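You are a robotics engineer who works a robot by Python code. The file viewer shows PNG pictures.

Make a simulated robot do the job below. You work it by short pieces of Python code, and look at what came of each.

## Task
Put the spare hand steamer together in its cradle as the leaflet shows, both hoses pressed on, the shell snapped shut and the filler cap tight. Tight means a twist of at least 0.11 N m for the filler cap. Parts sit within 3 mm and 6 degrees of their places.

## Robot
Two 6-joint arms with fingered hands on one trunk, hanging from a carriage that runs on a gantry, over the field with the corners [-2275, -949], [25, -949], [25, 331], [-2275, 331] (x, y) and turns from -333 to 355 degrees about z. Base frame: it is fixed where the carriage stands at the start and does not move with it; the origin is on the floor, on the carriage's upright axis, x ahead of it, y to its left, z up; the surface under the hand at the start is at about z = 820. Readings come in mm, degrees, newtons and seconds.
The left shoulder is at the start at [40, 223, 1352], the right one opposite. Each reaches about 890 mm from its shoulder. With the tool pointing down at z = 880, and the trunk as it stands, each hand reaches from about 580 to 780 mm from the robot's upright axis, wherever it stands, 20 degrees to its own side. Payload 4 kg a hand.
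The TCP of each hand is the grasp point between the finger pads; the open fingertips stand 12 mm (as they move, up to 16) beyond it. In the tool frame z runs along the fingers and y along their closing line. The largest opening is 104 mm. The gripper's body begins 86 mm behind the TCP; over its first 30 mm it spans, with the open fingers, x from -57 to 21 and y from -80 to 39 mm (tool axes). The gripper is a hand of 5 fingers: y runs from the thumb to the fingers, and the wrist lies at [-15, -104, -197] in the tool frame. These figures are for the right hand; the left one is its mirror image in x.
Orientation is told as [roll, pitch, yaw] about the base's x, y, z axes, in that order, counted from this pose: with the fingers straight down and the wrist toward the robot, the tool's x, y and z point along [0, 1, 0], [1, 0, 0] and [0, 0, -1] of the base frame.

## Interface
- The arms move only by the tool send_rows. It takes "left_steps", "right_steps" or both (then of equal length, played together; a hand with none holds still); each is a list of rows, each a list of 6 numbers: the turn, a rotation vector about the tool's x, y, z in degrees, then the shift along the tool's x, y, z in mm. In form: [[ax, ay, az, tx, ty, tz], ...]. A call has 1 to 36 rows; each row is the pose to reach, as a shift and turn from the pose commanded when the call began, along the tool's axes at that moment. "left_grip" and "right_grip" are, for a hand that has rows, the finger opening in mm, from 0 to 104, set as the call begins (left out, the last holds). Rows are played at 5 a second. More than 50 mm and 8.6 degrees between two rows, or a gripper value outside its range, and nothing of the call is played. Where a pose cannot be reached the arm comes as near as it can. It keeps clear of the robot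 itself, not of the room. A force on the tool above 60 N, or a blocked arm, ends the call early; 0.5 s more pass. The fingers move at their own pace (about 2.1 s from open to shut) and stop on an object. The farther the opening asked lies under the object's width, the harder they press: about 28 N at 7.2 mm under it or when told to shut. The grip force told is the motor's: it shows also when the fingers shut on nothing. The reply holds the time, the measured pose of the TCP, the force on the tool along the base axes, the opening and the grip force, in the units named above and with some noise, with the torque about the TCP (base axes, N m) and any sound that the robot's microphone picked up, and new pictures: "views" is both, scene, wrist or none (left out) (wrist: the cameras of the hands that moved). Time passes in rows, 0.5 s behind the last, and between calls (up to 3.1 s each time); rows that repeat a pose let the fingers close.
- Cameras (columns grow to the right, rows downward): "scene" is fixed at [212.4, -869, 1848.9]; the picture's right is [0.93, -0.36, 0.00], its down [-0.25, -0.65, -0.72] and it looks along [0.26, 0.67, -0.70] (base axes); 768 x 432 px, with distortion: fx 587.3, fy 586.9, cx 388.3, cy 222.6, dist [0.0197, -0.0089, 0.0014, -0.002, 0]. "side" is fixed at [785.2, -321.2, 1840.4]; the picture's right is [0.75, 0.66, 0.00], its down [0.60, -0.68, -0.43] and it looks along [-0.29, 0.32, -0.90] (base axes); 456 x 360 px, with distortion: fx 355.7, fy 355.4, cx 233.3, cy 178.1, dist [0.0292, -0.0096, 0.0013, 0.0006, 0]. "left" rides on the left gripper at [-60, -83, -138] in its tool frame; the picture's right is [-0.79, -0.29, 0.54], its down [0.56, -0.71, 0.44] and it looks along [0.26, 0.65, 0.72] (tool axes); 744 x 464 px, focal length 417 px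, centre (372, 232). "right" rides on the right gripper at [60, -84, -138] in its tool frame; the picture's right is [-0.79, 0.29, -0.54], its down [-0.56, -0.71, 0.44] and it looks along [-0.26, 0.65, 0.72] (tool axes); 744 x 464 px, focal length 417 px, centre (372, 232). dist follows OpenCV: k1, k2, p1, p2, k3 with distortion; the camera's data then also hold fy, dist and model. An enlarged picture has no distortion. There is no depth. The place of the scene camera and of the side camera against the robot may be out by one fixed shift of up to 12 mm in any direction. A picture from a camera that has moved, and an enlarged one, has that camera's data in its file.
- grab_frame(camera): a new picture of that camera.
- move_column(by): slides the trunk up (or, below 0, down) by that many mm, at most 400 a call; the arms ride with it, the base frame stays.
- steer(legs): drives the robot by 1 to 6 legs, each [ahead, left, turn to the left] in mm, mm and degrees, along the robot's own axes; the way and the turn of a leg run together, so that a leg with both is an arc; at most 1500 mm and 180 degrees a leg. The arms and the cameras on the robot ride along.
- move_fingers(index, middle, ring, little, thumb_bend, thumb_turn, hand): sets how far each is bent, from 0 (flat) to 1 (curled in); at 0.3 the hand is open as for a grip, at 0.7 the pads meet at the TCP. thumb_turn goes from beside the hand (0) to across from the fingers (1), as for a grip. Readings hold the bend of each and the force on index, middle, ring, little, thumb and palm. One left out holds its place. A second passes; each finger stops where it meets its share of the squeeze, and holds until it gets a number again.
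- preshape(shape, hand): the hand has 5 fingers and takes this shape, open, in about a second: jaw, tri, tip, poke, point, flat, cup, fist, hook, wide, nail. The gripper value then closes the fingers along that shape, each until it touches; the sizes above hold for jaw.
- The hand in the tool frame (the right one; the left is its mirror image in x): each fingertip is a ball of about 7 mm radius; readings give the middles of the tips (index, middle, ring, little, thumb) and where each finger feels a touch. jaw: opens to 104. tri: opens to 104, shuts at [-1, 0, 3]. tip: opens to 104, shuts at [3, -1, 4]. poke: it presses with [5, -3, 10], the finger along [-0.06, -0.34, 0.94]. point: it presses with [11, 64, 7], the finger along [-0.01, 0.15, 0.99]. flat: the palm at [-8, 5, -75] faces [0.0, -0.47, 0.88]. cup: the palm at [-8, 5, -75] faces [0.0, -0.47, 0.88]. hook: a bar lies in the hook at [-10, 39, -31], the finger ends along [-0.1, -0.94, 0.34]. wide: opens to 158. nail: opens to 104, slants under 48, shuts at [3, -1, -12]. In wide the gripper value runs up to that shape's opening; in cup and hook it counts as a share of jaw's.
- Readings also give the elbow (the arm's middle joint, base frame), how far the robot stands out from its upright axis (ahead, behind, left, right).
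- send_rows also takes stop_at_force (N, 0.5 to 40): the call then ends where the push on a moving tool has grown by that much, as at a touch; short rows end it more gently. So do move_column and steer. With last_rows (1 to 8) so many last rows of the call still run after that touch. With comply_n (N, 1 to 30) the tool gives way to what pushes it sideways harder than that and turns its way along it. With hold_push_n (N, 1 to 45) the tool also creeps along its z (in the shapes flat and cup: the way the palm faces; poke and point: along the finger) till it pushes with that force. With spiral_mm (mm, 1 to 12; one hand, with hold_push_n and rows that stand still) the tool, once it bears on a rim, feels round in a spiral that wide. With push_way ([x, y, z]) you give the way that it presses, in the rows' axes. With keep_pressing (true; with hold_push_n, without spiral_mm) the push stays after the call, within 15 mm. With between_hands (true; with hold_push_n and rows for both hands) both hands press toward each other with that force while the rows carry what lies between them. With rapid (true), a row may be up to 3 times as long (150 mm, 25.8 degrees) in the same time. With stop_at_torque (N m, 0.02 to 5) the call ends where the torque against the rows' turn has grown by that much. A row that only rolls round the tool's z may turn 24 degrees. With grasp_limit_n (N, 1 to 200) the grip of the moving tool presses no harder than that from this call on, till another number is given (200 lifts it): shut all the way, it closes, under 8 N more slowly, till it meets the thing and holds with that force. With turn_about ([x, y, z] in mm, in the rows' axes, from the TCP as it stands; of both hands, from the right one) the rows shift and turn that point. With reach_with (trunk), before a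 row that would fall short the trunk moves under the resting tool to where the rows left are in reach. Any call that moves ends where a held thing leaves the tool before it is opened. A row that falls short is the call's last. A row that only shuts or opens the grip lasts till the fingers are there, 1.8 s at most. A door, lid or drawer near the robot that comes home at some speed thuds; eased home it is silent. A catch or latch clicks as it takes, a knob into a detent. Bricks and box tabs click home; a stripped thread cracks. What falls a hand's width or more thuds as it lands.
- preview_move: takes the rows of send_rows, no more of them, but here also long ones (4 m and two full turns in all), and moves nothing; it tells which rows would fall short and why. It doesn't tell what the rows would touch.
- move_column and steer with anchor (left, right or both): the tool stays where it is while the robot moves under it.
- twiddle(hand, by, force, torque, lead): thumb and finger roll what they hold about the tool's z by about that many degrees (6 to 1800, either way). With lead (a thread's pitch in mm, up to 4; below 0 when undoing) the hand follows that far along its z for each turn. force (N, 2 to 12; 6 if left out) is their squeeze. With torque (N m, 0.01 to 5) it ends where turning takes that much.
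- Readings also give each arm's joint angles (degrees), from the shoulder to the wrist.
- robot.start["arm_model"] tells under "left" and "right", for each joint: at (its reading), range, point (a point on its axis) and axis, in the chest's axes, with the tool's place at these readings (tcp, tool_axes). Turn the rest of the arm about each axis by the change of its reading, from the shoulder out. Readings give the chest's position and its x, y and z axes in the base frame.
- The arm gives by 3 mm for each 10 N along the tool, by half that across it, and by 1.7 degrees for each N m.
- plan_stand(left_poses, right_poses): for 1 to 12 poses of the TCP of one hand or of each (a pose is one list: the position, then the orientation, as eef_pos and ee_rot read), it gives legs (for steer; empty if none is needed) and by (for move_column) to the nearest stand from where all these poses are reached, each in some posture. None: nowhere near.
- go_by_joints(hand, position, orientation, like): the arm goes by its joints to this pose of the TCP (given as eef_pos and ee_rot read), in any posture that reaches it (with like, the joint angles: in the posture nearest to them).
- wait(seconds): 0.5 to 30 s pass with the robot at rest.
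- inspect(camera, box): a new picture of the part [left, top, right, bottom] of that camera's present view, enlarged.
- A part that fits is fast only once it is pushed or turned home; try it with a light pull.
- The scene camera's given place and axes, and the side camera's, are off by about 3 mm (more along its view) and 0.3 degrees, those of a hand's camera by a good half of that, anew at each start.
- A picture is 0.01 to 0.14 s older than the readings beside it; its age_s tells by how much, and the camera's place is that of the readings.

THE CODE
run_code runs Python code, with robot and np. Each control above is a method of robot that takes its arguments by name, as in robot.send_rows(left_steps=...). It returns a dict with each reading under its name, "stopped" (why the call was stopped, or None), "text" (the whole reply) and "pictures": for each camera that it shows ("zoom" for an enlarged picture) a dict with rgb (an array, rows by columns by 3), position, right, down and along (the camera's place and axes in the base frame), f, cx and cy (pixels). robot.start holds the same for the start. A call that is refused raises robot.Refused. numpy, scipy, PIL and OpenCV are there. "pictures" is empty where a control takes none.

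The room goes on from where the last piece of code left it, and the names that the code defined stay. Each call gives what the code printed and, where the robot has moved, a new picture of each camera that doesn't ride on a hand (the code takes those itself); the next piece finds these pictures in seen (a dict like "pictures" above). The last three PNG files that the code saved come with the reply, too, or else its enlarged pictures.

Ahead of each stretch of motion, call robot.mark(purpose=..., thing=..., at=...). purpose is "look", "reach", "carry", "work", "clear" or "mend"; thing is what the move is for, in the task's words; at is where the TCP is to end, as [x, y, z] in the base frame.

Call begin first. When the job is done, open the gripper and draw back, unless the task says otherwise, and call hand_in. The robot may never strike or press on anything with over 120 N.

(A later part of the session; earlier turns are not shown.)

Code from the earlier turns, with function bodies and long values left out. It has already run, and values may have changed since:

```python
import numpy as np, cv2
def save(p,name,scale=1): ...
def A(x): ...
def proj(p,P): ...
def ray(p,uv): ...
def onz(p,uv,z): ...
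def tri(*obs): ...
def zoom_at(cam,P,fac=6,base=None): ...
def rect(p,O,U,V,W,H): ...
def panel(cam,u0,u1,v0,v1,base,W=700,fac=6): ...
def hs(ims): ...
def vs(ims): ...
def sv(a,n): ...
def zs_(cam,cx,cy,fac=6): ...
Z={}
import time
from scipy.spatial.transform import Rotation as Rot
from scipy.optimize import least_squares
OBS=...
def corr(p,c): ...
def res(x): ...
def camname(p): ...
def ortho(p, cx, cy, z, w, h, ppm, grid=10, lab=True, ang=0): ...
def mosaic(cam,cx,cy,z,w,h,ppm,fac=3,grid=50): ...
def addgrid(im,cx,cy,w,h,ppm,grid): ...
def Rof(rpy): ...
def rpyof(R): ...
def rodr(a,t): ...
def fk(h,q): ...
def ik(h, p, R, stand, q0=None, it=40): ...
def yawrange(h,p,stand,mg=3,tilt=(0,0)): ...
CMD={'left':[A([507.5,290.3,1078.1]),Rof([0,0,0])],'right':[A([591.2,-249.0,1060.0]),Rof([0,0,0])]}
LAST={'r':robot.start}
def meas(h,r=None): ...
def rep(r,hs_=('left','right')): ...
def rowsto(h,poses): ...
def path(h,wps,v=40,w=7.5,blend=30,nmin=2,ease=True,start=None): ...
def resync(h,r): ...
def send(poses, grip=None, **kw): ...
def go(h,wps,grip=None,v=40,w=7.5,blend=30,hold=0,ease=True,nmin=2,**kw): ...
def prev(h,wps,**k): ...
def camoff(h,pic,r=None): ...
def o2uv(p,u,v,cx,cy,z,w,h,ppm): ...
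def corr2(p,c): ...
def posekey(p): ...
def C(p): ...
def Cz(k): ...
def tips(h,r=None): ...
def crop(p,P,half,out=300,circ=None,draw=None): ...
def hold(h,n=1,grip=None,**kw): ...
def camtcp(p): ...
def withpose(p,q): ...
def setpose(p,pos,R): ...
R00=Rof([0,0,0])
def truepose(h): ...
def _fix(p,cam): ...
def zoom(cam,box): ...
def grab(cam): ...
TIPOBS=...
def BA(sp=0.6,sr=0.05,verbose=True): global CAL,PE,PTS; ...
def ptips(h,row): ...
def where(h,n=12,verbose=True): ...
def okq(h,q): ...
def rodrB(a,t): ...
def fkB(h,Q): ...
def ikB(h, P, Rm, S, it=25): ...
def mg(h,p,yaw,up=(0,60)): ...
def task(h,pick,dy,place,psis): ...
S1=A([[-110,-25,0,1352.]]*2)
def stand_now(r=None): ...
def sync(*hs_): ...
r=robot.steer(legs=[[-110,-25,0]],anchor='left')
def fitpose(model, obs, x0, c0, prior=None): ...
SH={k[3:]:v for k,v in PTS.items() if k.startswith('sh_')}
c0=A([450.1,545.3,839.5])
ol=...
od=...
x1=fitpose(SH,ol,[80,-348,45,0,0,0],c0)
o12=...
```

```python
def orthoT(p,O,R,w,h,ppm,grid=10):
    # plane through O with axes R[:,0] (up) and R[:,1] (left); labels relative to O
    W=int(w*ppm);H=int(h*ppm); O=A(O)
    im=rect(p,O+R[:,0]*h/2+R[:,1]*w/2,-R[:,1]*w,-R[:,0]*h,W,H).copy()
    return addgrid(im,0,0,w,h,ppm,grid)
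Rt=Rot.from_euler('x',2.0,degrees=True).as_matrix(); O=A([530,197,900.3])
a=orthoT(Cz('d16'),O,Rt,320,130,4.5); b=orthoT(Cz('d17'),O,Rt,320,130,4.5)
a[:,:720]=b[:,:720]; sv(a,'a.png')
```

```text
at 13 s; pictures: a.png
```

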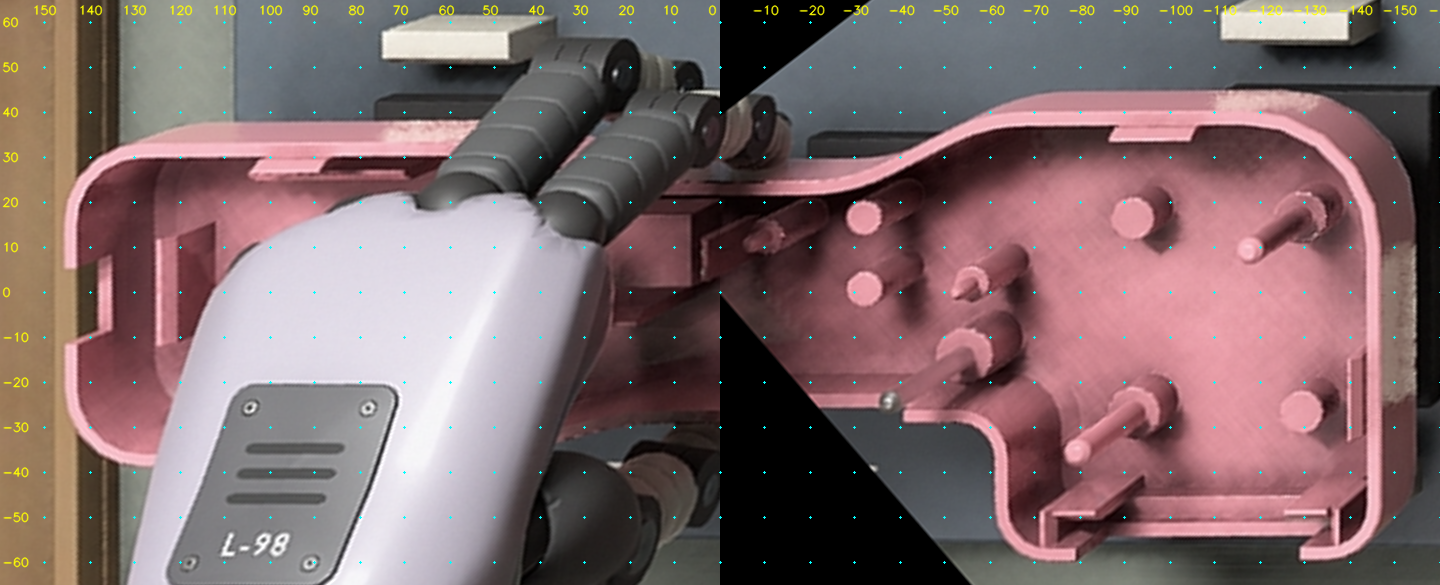

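```python
robot.mark(purpose='carry',thing='lower shell',at=[535.1,197.6,858.5])
ps=path('left',[((535.1,197.6,876),(-2,0,-0.75)),((535.1,197.6,855),None)],v=5,blend=5,ease=False)
r=send({'left':ps},stop_at_force=5); sync('left'); print(r['text'][:400])
Z['d16']=zs_('side',255,175); Z['d17']=zs_('side',300,128); Z['l13']=grab('left')
sv(hs([Z['d16']['rgb'],Z['d17']['rgb'],Z['l13']['rgb']]),'a.png')
```

```text
left t 15.7 pos [535.8 199.1 858. ] rot [-2.  -0.2 -0.5] d [-0.02 -0.19  0.02] F [-0.1 -1.3  0.1] T [ 0.03 -0.02 -0.03] open 46.2 grip 16.5 ff [8.1, 8.3, 0.1, 0.0, 16.1, 0.1]
  STOP: stopped in row 8 (left hand): the force on the tool changed by as much as was asked; the commanded pose now lies on the row's line, as far along as the tool got {'left_touch': [[-8.4, 23.4, 4.9], [9.8, 23.3, 3.8], None, None, [0.1, -32.1, 3.6]], "left joints allow a turn about the tool's z of": [60.0, -80.0], 'stopped in row 8 (left hand)': "the force on the tool changed by as much as was asked; the commanded pose now lies on the row's line, as far along as the tool got"}
where left [535.23 197.59 859.23] [-1.96 -0.02 -0.75] was [535.82 199.29 857.98] read [535.8 199.1 858. ] rms 0.25 tips [[-7.8, 27.0, 4.1], [10.1, 26.8, 3.9], [0.1, -37.0, 3.0]]
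time_s: 15.7
left_eef_pos: [535.8, 199.1, 858.0]
left_ee_rot: [-2.0, -0.2, -0.5]
left_contact_force: [-0.1, -1.3, 0.1]
left_torque: [0.03, -0.02, -0.03]
left_opening: 46.2
left_grasp_force: 16.5
left_shape: tri
left_bend: [0.54, 0.55, 1.0, 1.0, 0.5, 1.0]
left_finger forces: [8.1, 8.3, 0.1, 0.0, 16.1, 0.1]
left_fingertips: [[-7.7, 25.9, 3.4], [9.8, 27.4, 4.5], [27.0, -5.0, -66.4], [43.3, -6.6, -70.
at 16 s; pictures: scene, side, a.png
```

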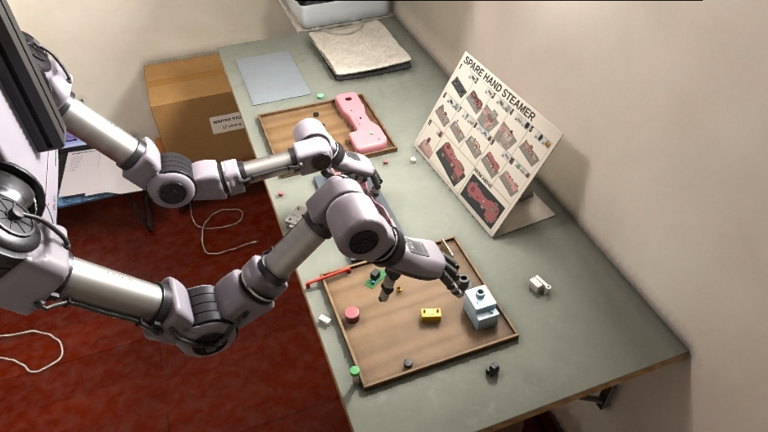

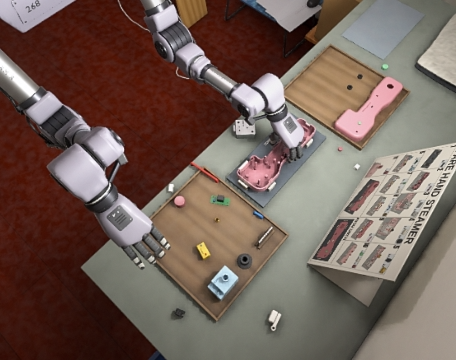

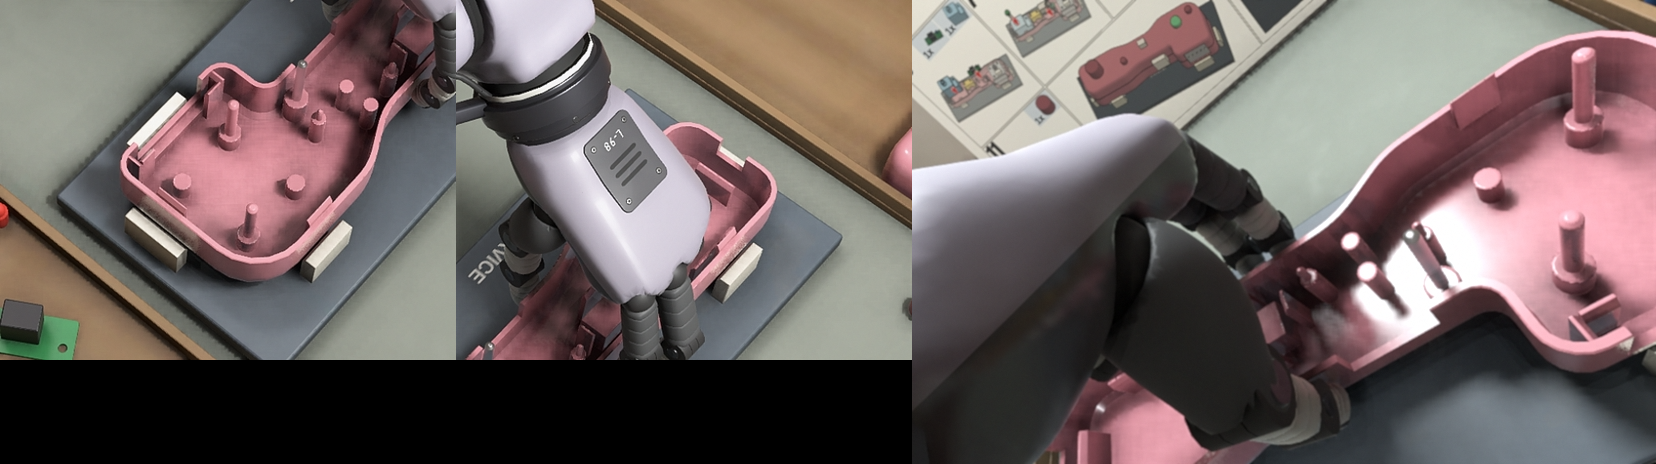

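```python
r=hold('left',4,hold_push_n=8); sync('left')
robot.mark(purpose='clear',thing='lower shell',at=[400,380,1060])
r=hold('left',1,grip=76)
sync('left')
wp=[(CMD['left'][0]+A([0,0,70]),None),((400,380,1060),(0,0,0))]
prev('left',wp,blend=40)
r=go('left',wp,blend=40)
Z['l15']=grab('left'); save(Z['l15'],'l.png')
```

```text
left t 16.6 pos [536.6 199.7 857.8] rot [-2.  -0.3 -0.5] d [-0.32 -0.13  2.21] F [-2.1 -1.1  7.4] T [0.02 0.07 0.01] open 46.2 grip 16.1 ff [7.5, 7.6, 0.0, 0.0, 17.5, 0.1]
  STOP: None {'left_mean force': [-1.23, -0.69, 5.07], 'left_touch': [[-8.1, 22.1, 4.7], [9.4, 21.7, 4.8], None, None, [-0.1, -31.8, 3.9]], 'right_mean force': [0.12, -0.03, -0.01], "left joints allow a turn about the tool's z of": [60.0, -80.0]}
where left [534.62 198.06 854.5 ] [-1.98  0.01 -0.72] was [536.92 199.83 855.59] read [536.6 199.7 857.8] rms 0.28 tips [[-8.0, 27.1, 3.9], [9.8, 27.2, 3.9], [0.1, -37.0, 2.7]]
left t 19.1 pos [536.5 199.7 858.3] rot [-2.  -0.2 -0.5] d [1.88 1.64 3.8 ] F [0.5 0.7 0.6] T [ 0.   -0.03  0.02] open 76.1 grip 0.1 ff [0.0, 0.0, 0.0, 0.0, 0.1, 0.0]
  STOP: None {'left_mean force': [-0.01, -0.09, 0.26], 'right_mean force': [0.04, 0.01, -0.1], "left joints allow a turn about the tool's z of": [60.0, -80.0]}
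where left [534.83 198.01 854.5 ] [-2.01 -0.   -0.73] was [534.62 198.06 854.5 ] read [536.5 199.7 858.3] rms 0.27 tips [[-10.0, 44.0, 4.0], [9.9, 45.0, 3.8], [-0.2, -46.0, 2.8]]
every row is in reach
left fingertips at the last pose, as now bent (base frame): [[444.0, 370.0, 1056.0], [445.0, 390.0, 1056.0], [393.0, 406.0, 1116.0], [391.0, 422.0, 1122.0], [354.0, 380.0, 1057.0]]
left t 21.8 pos [ 400.5  379.9 1059.9] rot [ 0.  -0.1  0.3] d [ 0.5 -0.1 -0.1] F [-1.1  0.8 -0.4] T [ 0.01 -0.01 -0.01] open 76.0 grip 0.0 ff [0.0, 0.1, 0.0, 0.0, 0.0, 0.0]
  STOP: None {"left joints allow a turn about the tool's z of": [80.0, -80.0]}
at 22 s; pictures: scene, side, l.png
```

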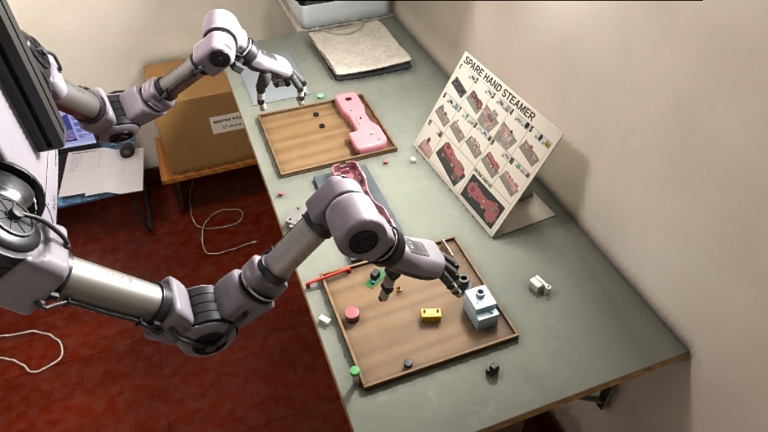

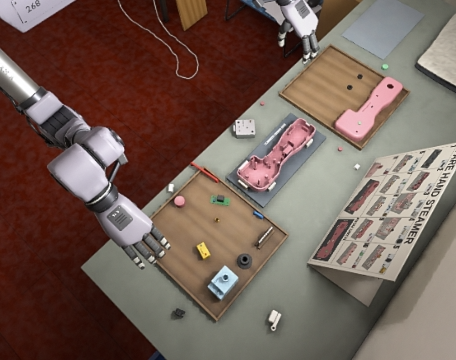

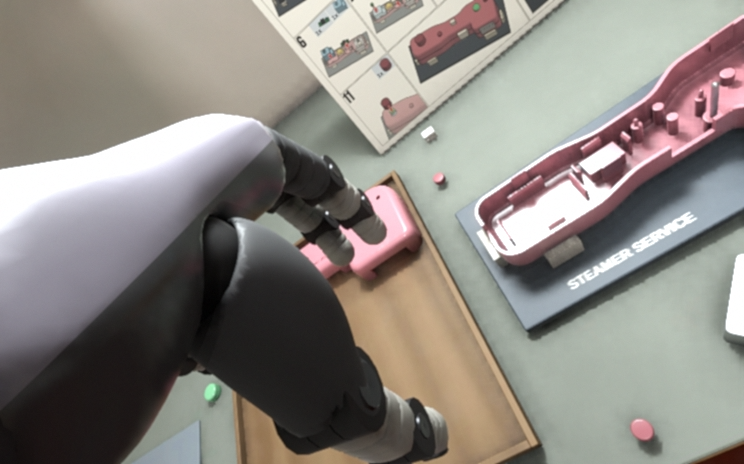

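```python
Z['d18']=zs_('side',262,168); Z['d19']=zs_('side',290,138); Z['l16']=zs_('left',545,215,4); Z['l17']=zs_('left',660,125,4); Z['l18']=zs_('left',430,160,6); Z['l19']=zs_('left',620,400,4); Z['s13']=zs_('scene',335,175)
up=lambda p,k: cv2.resize(np.asarray(p['rgb']).astype('uint8'),None,fx=k,fy=k,interpolation=cv2.INTER_CUBIC)
sv(hs([up(Z['d18'],2),up(Z['d19'],2)]),'a.png'); sv(vs([hs([Z['l16']['rgb'],Z['l17']['rgb']]),hs([Z['l18']['rgb'],Z['l19']['rgb']])]),'b.png')
```

```text
at 22 s; pictures: a.png, b.png
```

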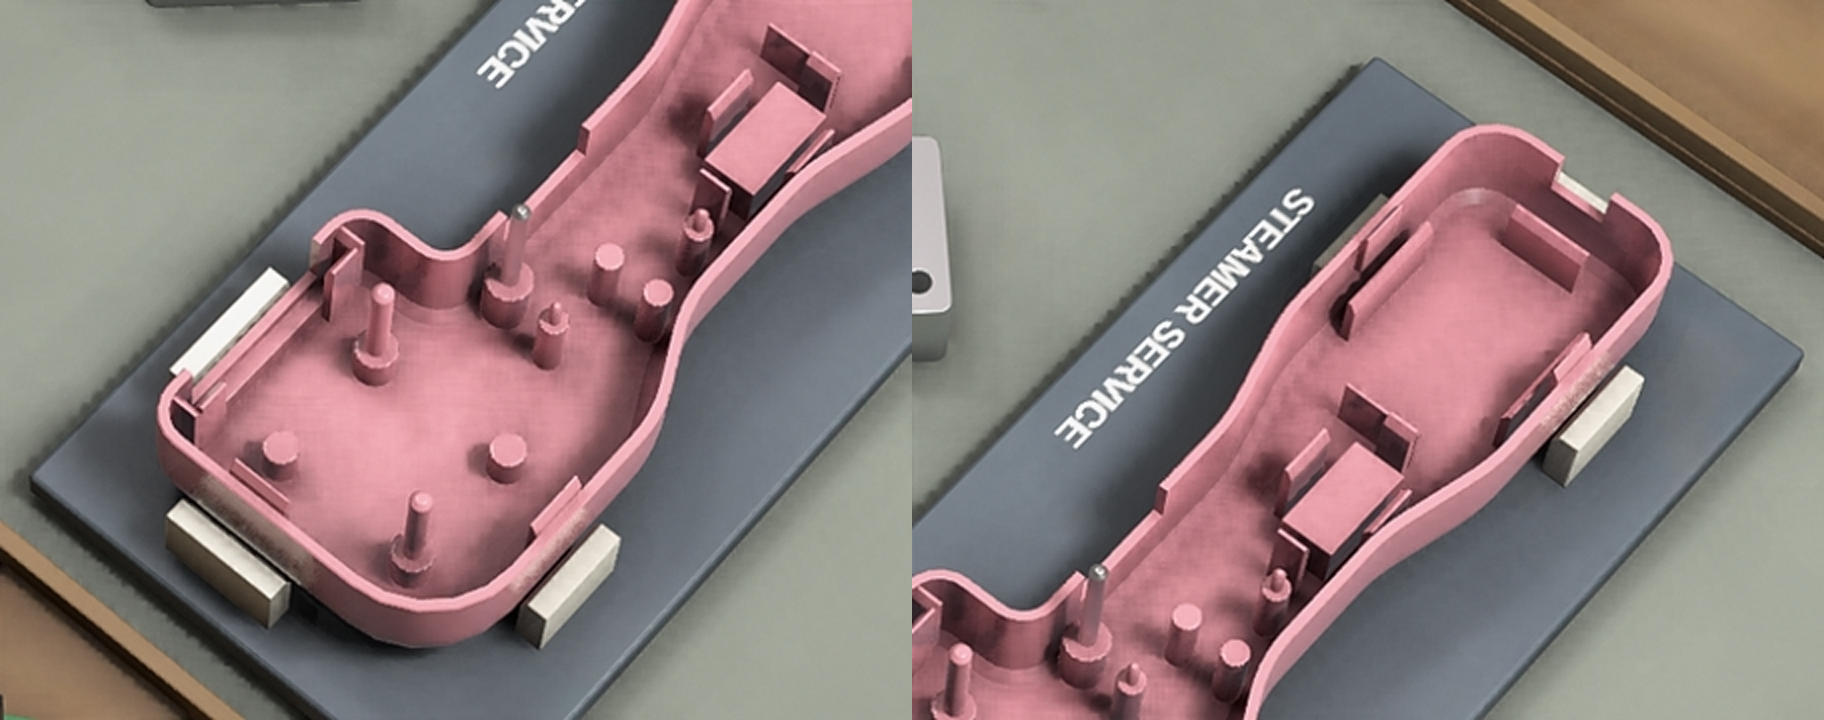

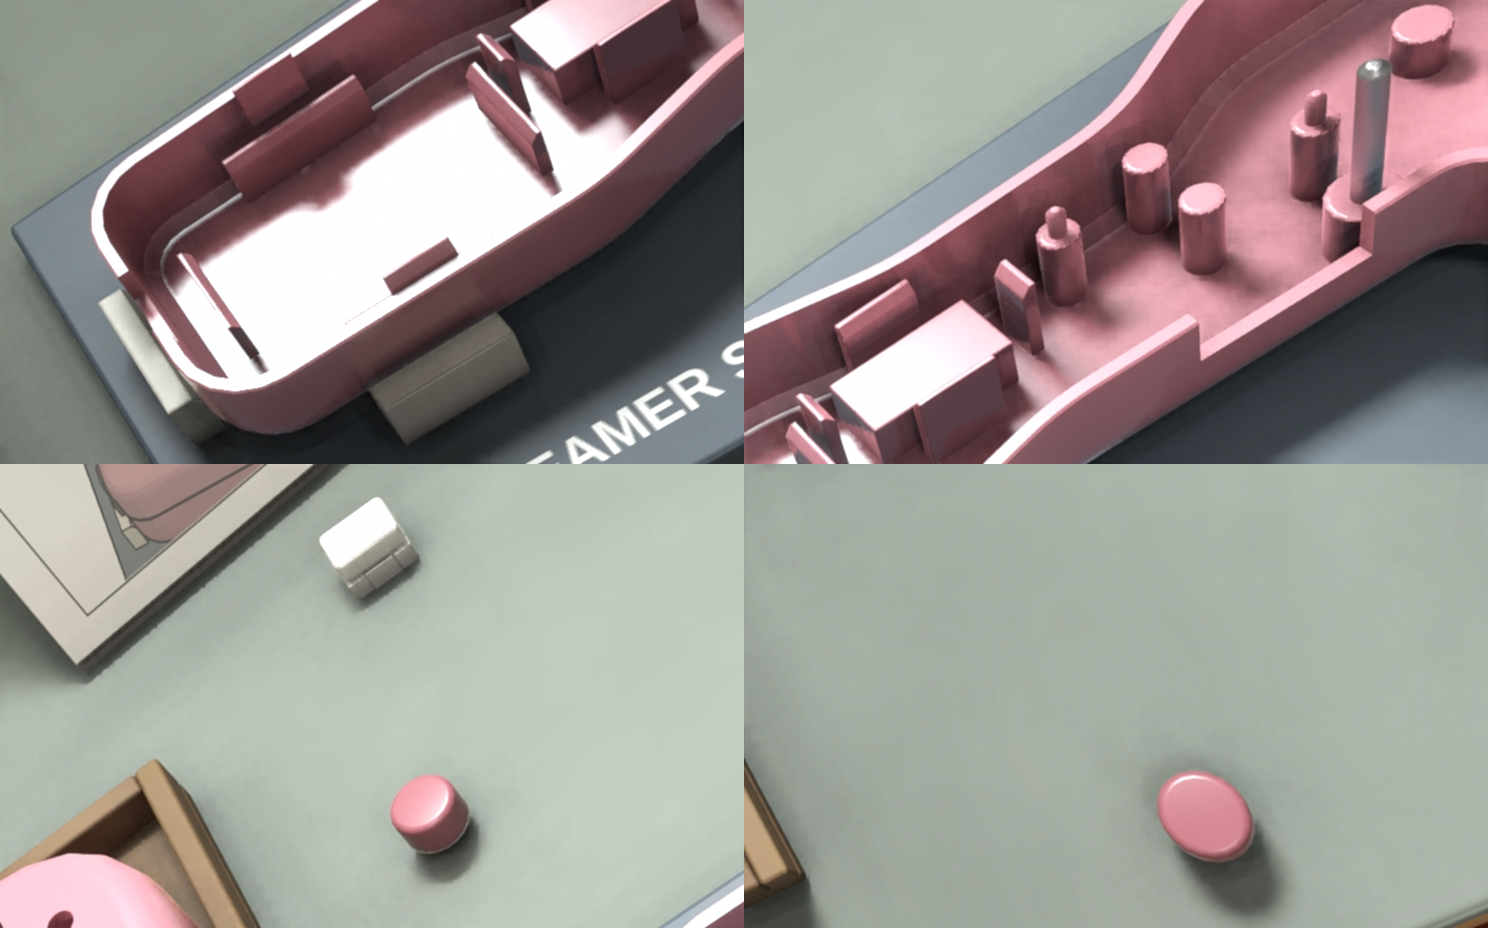

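```python
h2=lambda uv:((uv[0]-.5)/2,(uv[1]-.5)/2)
for n,a,b in [('steel',(629,68),(522,211)),('postA',(401,158),(657,293)),('postB',(458,199),(608,256)),('pin1',(312,211),(703,213)),('pin2',(571,95),(558,305)),('bsp',(679,24),(507,448)),('ped1',(218,302),(753,196)),('ped2',(87,386),(823,117)),('ped3',(133,431),(778,83)),('ped4',(267,343),(707,162))]:
    OBS['c_'+n]=[('l17',a),('d18',h2(b))]
OBS['plug2'].append(('l18',(422,339))); OBS['trayc'].append(('l18',(155,296))); OBS['plug1'].append(('l19',(460,351))); OBS['c1'].append(('l16',(12,229)))
TIPOBS=[t for t in TIPOBS if t[0][0]=='r']
for k in('L0','l1','l2','l3'): setpose(Z[k],(507.3,290.1,1078.2),R00)
for k in('R0','r1','r2','r3','r4','r5'): setpose(Z[k],(591.2,-248.7,1060.8),R00)
for k in('L1','l4','l5','l6','l7','l8','l9','l10'): setpose(Z[k],A([449.7,554.8,925.1]),R00)
for k in('l11','l12'): setpose(Z[k],A([450.0,554.8,845.1]),R00)
BA(sp=0.8)
for n in PTS:
    if n.startswith(('c','p1a','plug','epost','neck','tnip','pr','pb','bh','pcb','trig','stand')): print(n,PTS[n])
```

```text
scene [-4.48 -2.75 -2.87  0.24  0.16  0.03]
side [-4.31  4.03 -5.28 -0.05 -0.31 -0.09]
left [-0.22 -0.16 -0.56  0.06  0.05 -0.02]
right [-3.23  0.28  0.75 -0.04 -0.04  0.06]
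left [ 316.5  320.  1198. ] [ 0.71  0.51 -0.13  0.02 -0.01  0.03]
left [ 366.2  494.8 1063.1] [-0.28 -0.14  0.69 -0.02  0.03 -0.04]
left [366.5 494.8 983.1] [-0.24 -0.27 -0.34 -0.   -0.01  0.  ]
left [ 423.8  230.1 1216.2] [-0.17 -0.1  -0.04 -0.   -0.01  0.  ]
right [ 507.7 -188.7 1198.8] [ 0.09  0.01 -0.08 -0.   -0.   -0.01]
rms mm 0.35583935972080993 [(('hubP', 'd14'), 1.4), (('hubD', 'd14'), 1.0), (('sh_bsp', 'l11'), 0.9), (('hubD', 's9'), 2.1)]
p1a [557.89 315.14 837.75]
c1 [600.12 355.11 830.22]
c2 [452.16 354.36 829.75]
plug2 [658.68 349.1  830.3 ]
neck [ 661.51 -208.03  891.33]
tnip [ 670.63 -246.84  868.6 ]
stand [ 663.75 -131.7   851.37]
pr [ 573.02 -192.78  852.89]
pb [ 546.25 -183.54  853.04]
plug1 [353.72 323.42 828.7 ]
bh1 [408.69 202.97 843.46]
bh2 [350.37 199.7  843.91]
trig [ 831.69 -214.26  841.26]
pcb1 [510.16 -33.81 825.93]
pcb2 [465.3  -48.06 825.39]
epost [551.18 344.05 849.54]
c_steel [516.72 141.88 893.25]
c_postA [549.24 161.61 861.98]
c_postB [533.11 161.77 861.94]
c_pin1 [545.18 183.66 869.7 ]
c_pin2 [534.14 137.97 869.88]
c_bsp [545.97 105.69 852.15]
c_ped1 [548.58 204.06 855.42]
c_ped2 [548.3  235.27 856.22]
c_ped3 [532.42 235.24 855.76]
c_ped4 [533.07 203.93 855.38]
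at 22 s; pictures: none, as the robot has not moved
```

```python
Z['d20']=zs_('side',262,238); Z['s14']=zs_('scene',447,250); Z['r6']=grab('right')
a=ortho(Cz('d18'),520,100,868.6,130,110,6,5,lab=False); addgrid(a,520,100,130,110,6,10)
sv(vs([hs([a,up(Z['d20'],1.7)]),hs([Z['s14']['rgb'],Z['r6']['rgb']])]),'a.png')
```

```text
at 22 s; pictures: a.png
```

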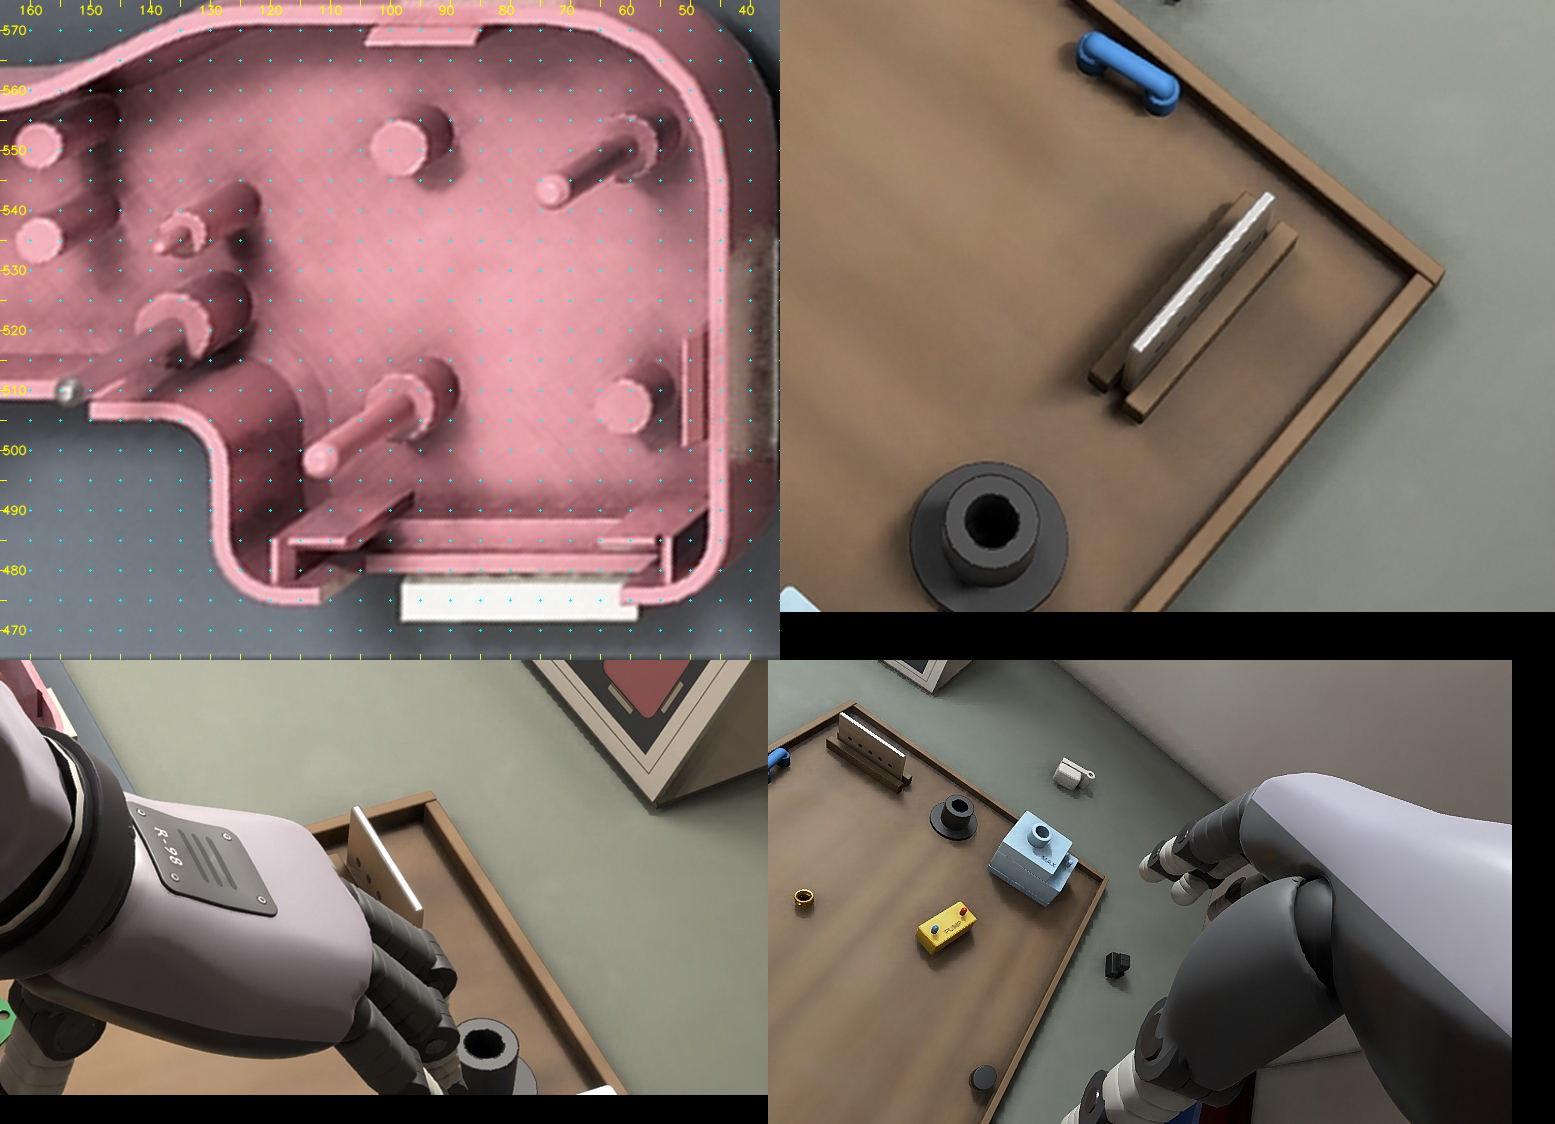

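```python
Z['r7']=zs_('right',115,100,4); Z['r8']=zs_('right',270,170,4); Z['r9']=zs_('right',110,255,3.5); Z['r10']=zs_('right',290,360,3)
print(Z['r7']['given'][0]-CMD['right'][0])
sv(vs([hs([Z['r7']['rgb'],Z['r8']['rgb']]),hs([Z['r9']['rgb'],Z['r10']['rgb']])]),'a.png')
Z['d21']=zs_('side',195,275); Z['d22']=zs_('side',190,200); Z['d23']=zs_('side',140,250)
sv(hs([Z['d21']['rgb'],Z['d22']['rgb'],Z['d23']['rgb']]),'b.png')
```

```text
[ 0.1  -1.4   0.39]
at 22 s; pictures: a.png, b.png
```

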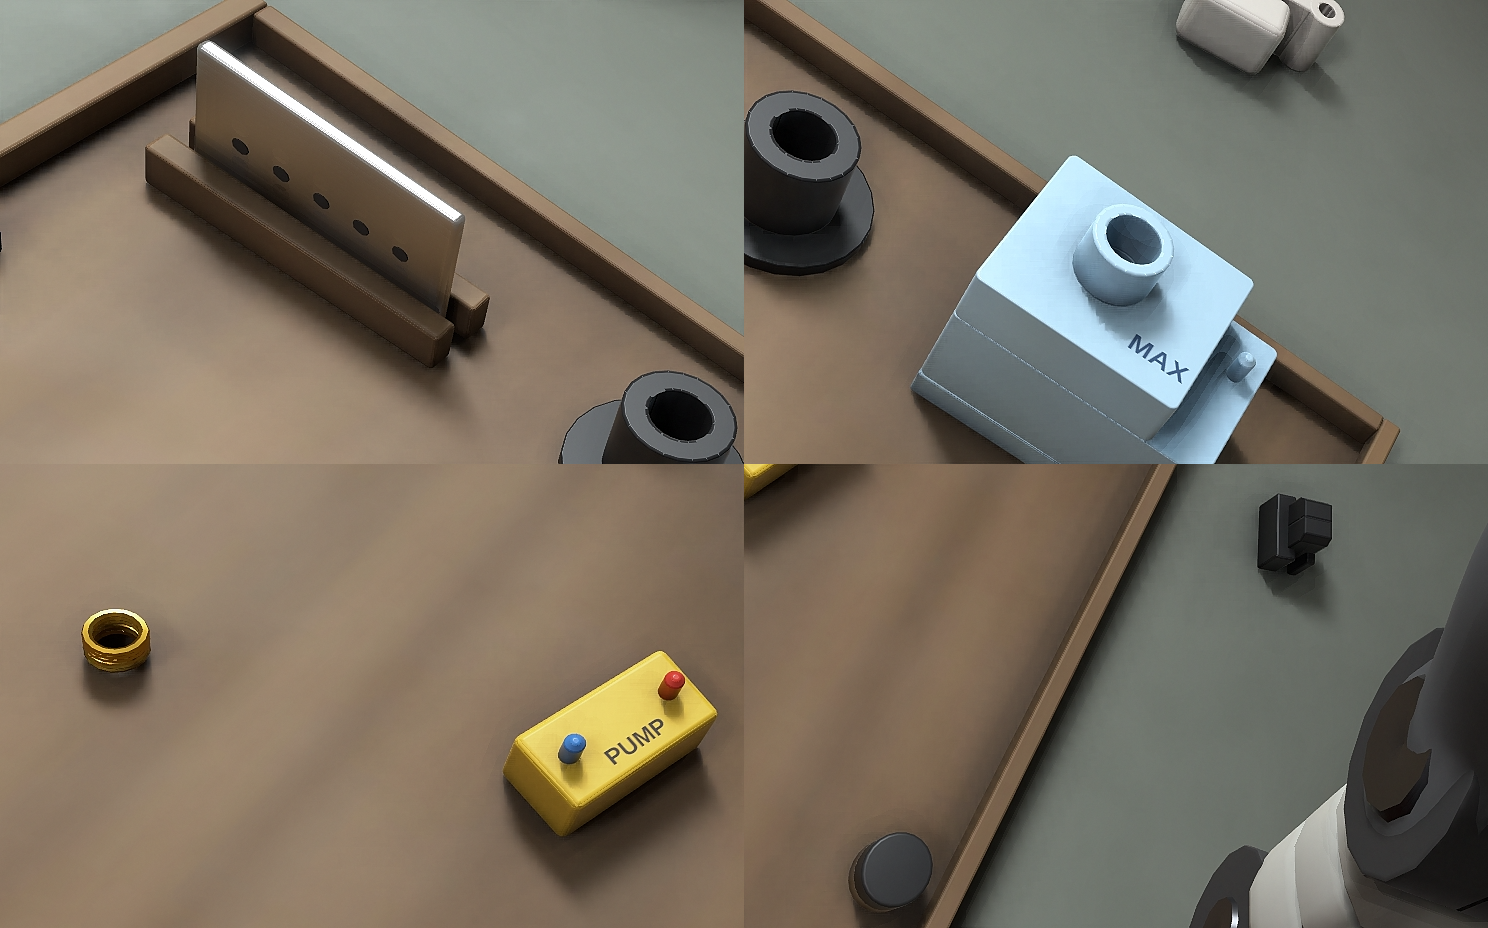

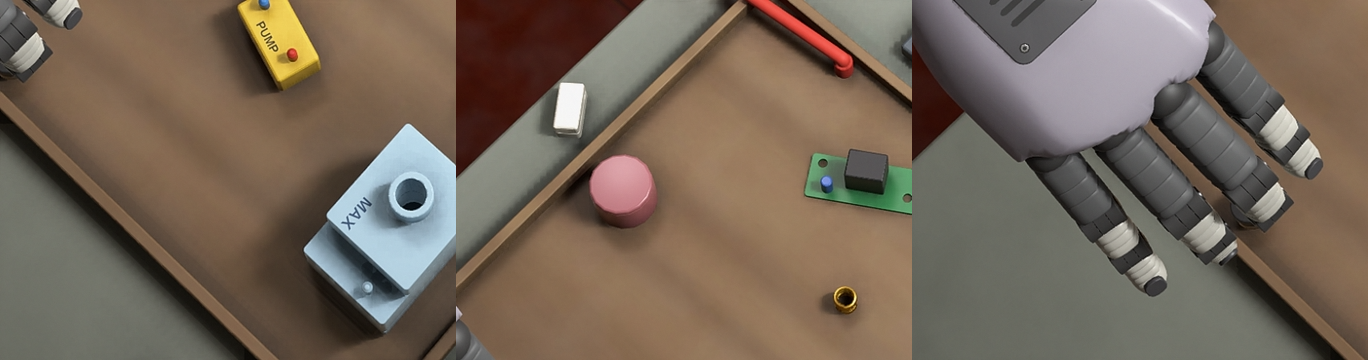

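```python
OBS['stand']+=[('r7',(680,414))]; OBS['neck']+=[('r8',(389,238))]; OBS['tnip']+=[('r8',(503,358))]; OBS['trig']+=[('r8',(582,9))]
OBS['pr']+=[('r9',(675,215))]; OBS['pb']+=[('r9',(576,278))]
OBS['spring']=[('r9',(116,166)),('d22',(389,298)),('s4',(499,297))]
OBS['therm']=[('r10',(153,405)),('s6',(582,323))]
OBS['plA']=[('r7',(205,43)),('d20',(287,115)),('s14',(356,147))]
OBS['plB']=[('r7',(460,218)),('d20',(209.4,205.3)),('s14',(419,248)),('r3',(213,327))]
OBS['plH']=[('r7',(400,254)),('r3',(165,350))]
OBS['fuse']=[('d22',(114,106)),('s6',(83,56))]
OBS['cap']=[('d22',(165,185)),('s6',(245,24))]
OBS['pcbblk']=[('d22',(410,164)),('s4',(355,201))]
BA(sp=0.8)
for n in PTS:
    if n.startswith(('c_','p1a','pl','neck','tnip','pr','pb','bh','pcb','trig','stand','spring','therm','fuse','cap')): print(n,PTS[n])
```

```text
scene [-4.61 -2.25 -1.77  0.21  0.15  0.03]
side [-4.94  4.2  -4.38 -0.08 -0.33 -0.11]
left [-0.38 -0.26 -0.91  0.08  0.06 -0.03]
right [-3.08  0.24  1.13 -0.05 -0.08  0.03]
left [ 316.5  320.  1198. ] [ 0.67  0.52 -0.1   0.02 -0.01  0.03]
left [ 366.2  494.8 1063.1] [-0.27 -0.13  0.68 -0.02  0.03 -0.04]
left [366.5 494.8 983.1] [-0.21 -0.28 -0.36 -0.   -0.01  0.  ]
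left [ 423.8  230.1 1216.2] [-0.2  -0.11  0.03 -0.   -0.01  0.  ]
right [ 398.  -214.  1198.9] [ 0.02  0.24 -0.49  0.02  0.01 -0.  ]
right [ 507.7 -188.7 1198.8] [ 0.1  -0.24  0.3  -0.02 -0.01  0.  ]
rms mm 0.34859422120099876 [(('hubP', 'd14'), 1.4), (('hubD', 'd14'), 1.0), (('sh_bsp', 'l11'), 0.9), (('hubD', 's9'), 2.1)]
p1a [557.81 314.98 838.24]
plug2 [658.61 348.94 830.74]
neck [ 661.28 -208.25  892.48]
tnip [ 670.38 -247.12  869.67]
stand [ 663.46 -132.18  852.56]
pr [ 572.87 -193.15  854.02]
pb [ 546.15 -184.14  854.5 ]
plug1 [353.64 323.31 829.14]
bh1 [408.62 202.79 844.06]
bh2 [350.3  199.53 844.49]
trig [ 831.39 -214.62  842.62]
pcb1 [510.04 -34.07 826.79]
pcb2 [465.19 -48.3  826.25]
c_steel [516.56 141.78 893.77]
c_postA [549.1  161.48 862.49]
c_postB [532.96 161.65 862.46]
c_pin1 [545.04 183.53 870.21]
c_pin2 [533.99 137.85 870.4 ]
c_bsp [545.81 105.57 852.68]
c_ped1 [548.45 203.93 855.91]
c_ped2 [548.17 235.13 856.71]
c_ped3 [532.3  235.11 856.24]
c_ped4 [532.94 203.8  855.88]
spring [524.55 -95.16 834.71]
therm [ 470.32 -279.58  836.24]
plA [663.81 -15.34 866.41]
plB [663.92 -73.62 866.57]
plH [662.   -63.2  845.26]
fuse [ 347.69 -112.28  831.37]
cap [ 403.3  -128.35  843.67]
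pcbblk [487.78 -39.47 844.27]
at 22 s; pictures: none, as the robot has not moved
```

```python
Z['d24']=zs_('side',245,130); Z['d25']=zs_('side',180,310)
a=ortho(Cz('d24'),379.5,201.2,844.3,100,100,5); b=ortho(Cz('d22'),347.7,-112.3,831.4,50,50,10); c=ortho(Cz('r10'),470,-280,836.2,50,50,10)
Z['r11']=zs_('right',349,305,6)
d=ortho(Cz('r11'),622,-348,842,50,50,10); e=ortho(Cz('d25'),622,-348,842,50,50,10); f=ortho(Cz('s7'),622,-348,842,50,50,10)
sv(vs([hs([a,b,c]),hs([d,e,f])]),'a.png')
```

```text
at 22 s; pictures: a.png
```

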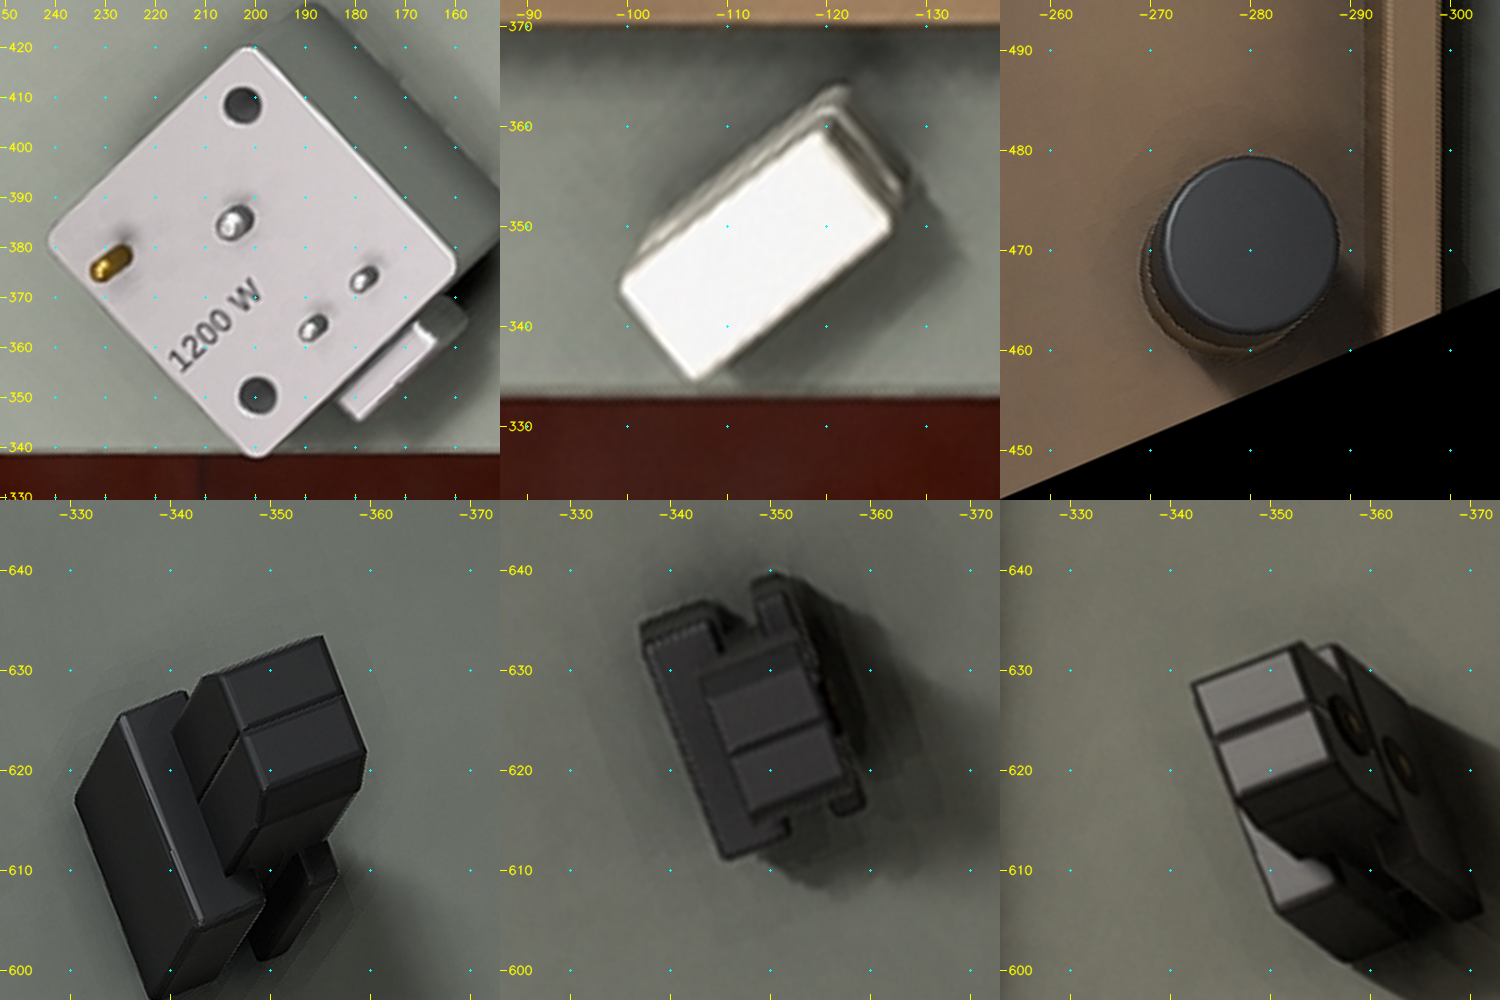

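```python
G=np.array([[x,y,hd,z] for x in range(-200,26,37) for y in range(-160,201,40) for hd in (30,37,45,52,60) for z in(1300,1352,1400,1450)],float); MG={}; print(len(G))
t0=time.time()
TK={'plate':task('right',(664,-45,860),0,(480,86,883),[0]),
'boil':task('right',(379,201,843),44,(524,86,875),[90]),
'fuse0':task('right',(348,-112,831),39,(504,79,887),[0]),
'fuse90':task('right',(348,-112,831),39,(504,79,887),[90]),
'therm':np.minimum(mg('right',(470,-280,835),5),mg('right',(530,83,887),90)),
'sock90':task('right',(622,-348,840),-160,(532,335,875),[90]),
'sock180':task('right',(622,-348,840),-160,(532,335,875),[180]),
'pump':task('right',(560,-189,842),71,(540,220,875),[0]),
'pump90':task('right',(560,-189,842),71,(540,220,875),[-90]),
'pcb0':task('right',(488,-39,840),-59,(540,160,877),[0]),
'pcb90':task('right',(488,-39,840),-59,(540,160,877),[90]),
'tank':task('right',(662,-215,870),0,(533,285,887),[0])}
print(time.time()-t0)
for k,v in TK.items(): i=v.argmax(); print(k,(v>3).sum(),G[i],round(v[i],1))
for grp in (['plate','boil','fuse90','therm'],['plate','boil','fuse0','fuse90','therm'],['pump','pcb90','tank'],['pump','pcb90','tank','sock90']):
    sco=np.min([TK[k] for k in grp],0); print(grp)
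    for i in np.argsort(-sco)[:4]: print(G[i],{k:int(TK[k][i]) for k in TK})
```

```text
1400
4.764781713485718
plate 569 [-126.   80.   45. 1400.] 35.0
boil 625 [-126.    0.   60. 1450.] 31.0
fuse0 358 [-200. -120.   52. 1400.] 29.4
fuse90 653 [-126. -120.   52. 1450.] 41.0
therm 272 [ -89. -160.   45. 1400.] 30.2
sock90 166 [ -15.  120.   45. 1450.] 26.1
sock180 0 [-200. -160.   30. 1300.] -20.0
pump 127 [ -89.   80.   45. 1450.] 19.5
pump90 19 [ -52.  200.   37. 1450.] 7.4
pcb0 659 [-200.  200.   52. 1450.] 37.5
pcb90 659 [ -89. -120.   52. 1400.] 35.7
tank 120 [-200.   40.   45. 1300.] 23.0
['plate', 'boil', 'fuse90', 'therm']
[ -89. -120.   52. 1450.] {'plate': 12, 'boil': 16, 'fuse0': 19, 'fuse90': 34, 'therm': 16, 'sock90': -20, 'sock180': -20, 'pump': -20, 'pump90': -20, 'pcb0': 17, 'pcb90': 20, 'tank': -20}
[-126.  -80.   52. 1450.] {'plate': 13, 'boil': 17, 'fuse0': 20, 'fuse90': 36, 'therm': 12, 'sock90': -20, 'sock180': -20, 'pump': -10, 'pump90': -20, 'pcb0': 18, 'pcb90': 12, 'tank': -20}
[ -89.  -40.   45. 1450.] {'plate': 12, 'boil': 21, 'fuse0': 18, 'fuse90': 36, 'therm': 15, 'sock90': -20, 'sock180': -20, 'pump': 9, 'pump90': -20, 'pcb0': 13, 'pcb90': 28, 'tank': -20}
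[-126.  -80.   45. 1400.] {'plate': 11, 'boil': 20, 'fuse0': 18, 'fuse90': 34, 'therm': 14, 'sock90': -20, 'sock180': -20, 'pump': -4, 'pump90': -20, 'pcb0': 15, 'pcb90': 17, 'tank': -22}
['plate', 'boil', 'fuse0', 'fuse90', 'therm']
[ -89. -120.   52. 1450.] {'plate': 12, 'boil': 16, 'fuse0': 19, 'fuse90': 34, 'therm': 16, 'sock90': -20, 'sock180': -20, 'pump': -20, 'pump90': -20, 'pcb0': 17, 'pcb90': 20, 'tank': -20}
[-126.  -80.   52. 1450.] {'plate': 13, 'boil': 17, 'fuse0': 20, 'fuse90': 36, 'therm': 12, 'sock90': -20, 'sock180': -20, 'pump': -10, 'pump90': -20, 'pcb0': 18, 'pcb90': 12, 'tank': -20}
[ -89.  -40.   45. 1450.] {'plate': 12, 'boil': 21, 'fuse0': 18, 'fuse90': 36, 'therm': 15, 'sock90': -20, 'sock180': -20, 'pump': 9, 'pump90': -20, 'pcb0': 13, 'pcb90': 28, 'tank': -20}
[-126.  -80.   45. 1400.] {'plate': 11, 'boil': 20, 'fuse0': 18, 'fuse90': 34, 'therm': 14, 'sock90': -20, 'sock180': -20, 'pump': -4, 'pump90': -20, 'pcb0': 15, 'pcb90': 17, 'tank': -22}
['pump', 'pcb90', 'tank']
[-163.   80.   37. 1352.] {'plate': 22, 'boil': 4, 'fuse0': -20, 'fuse90': 14, 'therm': -20, 'sock90': -20, 'sock180': -20, 'pump': 15, 'pump90': -20, 'pcb0': 14, 'pcb90': 28, 'tank': 14}
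[-126.   40.   45. 1400.] {'plate': 31, 'boil': 13, 'fuse0': 2, 'fuse90': 8, 'therm': -20, 'sock90': -20, 'sock180': -20, 'pump': 14, 'pump90': -20, 'pcb0': 14, 'pcb90': 30, 'tank': 17}
[-163.   80.   37. 1300.] {'plate': 22, 'boil': -20, 'fuse0': -20, 'fuse90': -20, 'therm': -20, 'sock90': -8, 'sock180': -20, 'pump': 17, 'pump90': -20, 'pcb0': 6, 'pcb90': 22, 'tank': 14}
[ -89.    0.   52. 1450.] {'plate': 30, 'boil': 23, 'fuse0': 8, 'fuse90': 19, 'therm': -20, 'sock90': -20, 'sock180': -28, 'pump': 13, 'pump90': -20, 'pcb0': 16, 'pcb90': 23, 'tank': 18}
['pump', 'pcb90', 'tank', 'sock90']
[ -52.  120.   45. 1450.] {'plate': 28, 'boil': 20, 'fuse0': -20, 'fuse90': 8, 'therm': -20, 'sock90': 8, 'sock180': -57, 'pump': 14, 'pump90': 5, 'pcb0': 21, 'pcb90': 13, 'tank': 8}
[-126.   80.   37. 1352.] {'plate': 28, 'boil': 2, 'fuse0': -20, 'fuse90': 2, 'therm': -20, 'sock90': 10, 'sock180': -20, 'pump': 15, 'pump90': -20, 'pcb0': 11, 'pcb90': 27, 'tank': 8}
[-126.   40.   37. 1300.] {'plate': 19, 'boil': -20, 'fuse0': -20, 'fuse90': -20, 'therm': -20, 'sock90': 9, 'sock180': -20, 'pump': 8, 'pump90': -20, 'pcb0': 4, 'pcb90': 21, 'tank': 7}
[ -89.  120.   45. 1400.] {'plate': 26, 'boil': 16, 'fuse0': -20, 'fuse90': -20, 'therm': -20, 'sock90': 13, 'sock180': -57, 'pump': 5, 'pump90': -20, 'pcb0': 14, 'pcb90': 11, 'tank': 6}
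at 22 s; pictures: none, as the robot has not moved
```

```python
robot.mark(purpose='reach',thing='nozzle plate',at=[663.9,-44.5,858])
r=robot.move_column(by=70); rep(r)
r=robot.steer(legs=[[5,-25,46]]); rep(r); print(stand_now()); sync()
Z['r12']=grab('right'); print(Z['r12']['given'][0]); save(Z['r12'],'r.png')
```

```text
left t 23.2 pos [ 400.5  379.2 1128.8] rot [ 0.  -0.1  0.3] d [ 0.5 -0.8 68.8] F [0.2 0.2 0.4] T [-0.02  0.    0.04] open 76.0 grip 0.1 ff [0.1, 0.0, 0.1, 0.1, 0.1, 0.0]
right t 23.2 pos [ 482.1 -274.1 1130.5] rot [0.  0.1 0. ] d [ 0.52 -0.19 69.56] F [ 0.5 -0.4  0. ] T [ 0.    0.02 -0.03] open 103.7 grip 0.2 ff [0.0, 0.0, 0.0, 0.1, 0.1, 0.1]
left t 25.8 pos [ -32.   602.1 1129.5] rot [-0.1  0.  46. ] d [-432.   222.1   69.5] F [0.5 0.  0.3] T [ 0.    0.01 -0.01] open 76.0 grip 0.1 ff [0.1, 0.0, 0.0, 0.0, 0.0, 0.1]
right t 25.8 pos [ 493.8  206.1 1130.8] rot [ 0.1 -0.1 45.8] d [ 12.22 480.01  69.86] F [-0.7 -0.1  0.2] T [0.   0.   0.01] open 103.7 grip 0.0 ff [0.1, 0.0, 0.0, 0.0, 0.0, 0.0]
[-96.4, -44.5, 45.89536358956809, 1421.1]
where left [ -31.7   602.14 1129.92] [-0.1  -0.04 46.09] was [ 400.  380. 1060.] read [ -32.   602.1 1129.5] rms 0.25 tips [[-9.9, 44.0, 4.0], [10.2, 44.8, 4.1], [0.2, -45.9, 3.3]]
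where right [ 494.1   205.88 1130.64] [ 0.01  0.02 45.95] was [ 481.58 -273.91 1060.94] read [ 493.8  206.1 1130.8] rms 0.27 tips [[11.1, 57.9, 3.0], [-10.0, 58.9, 4.0], [0.1, -59.0, 1.9]]
[ 494.35  204.19 1132.13]
at 26 s; pictures: scene, side, r.png
```

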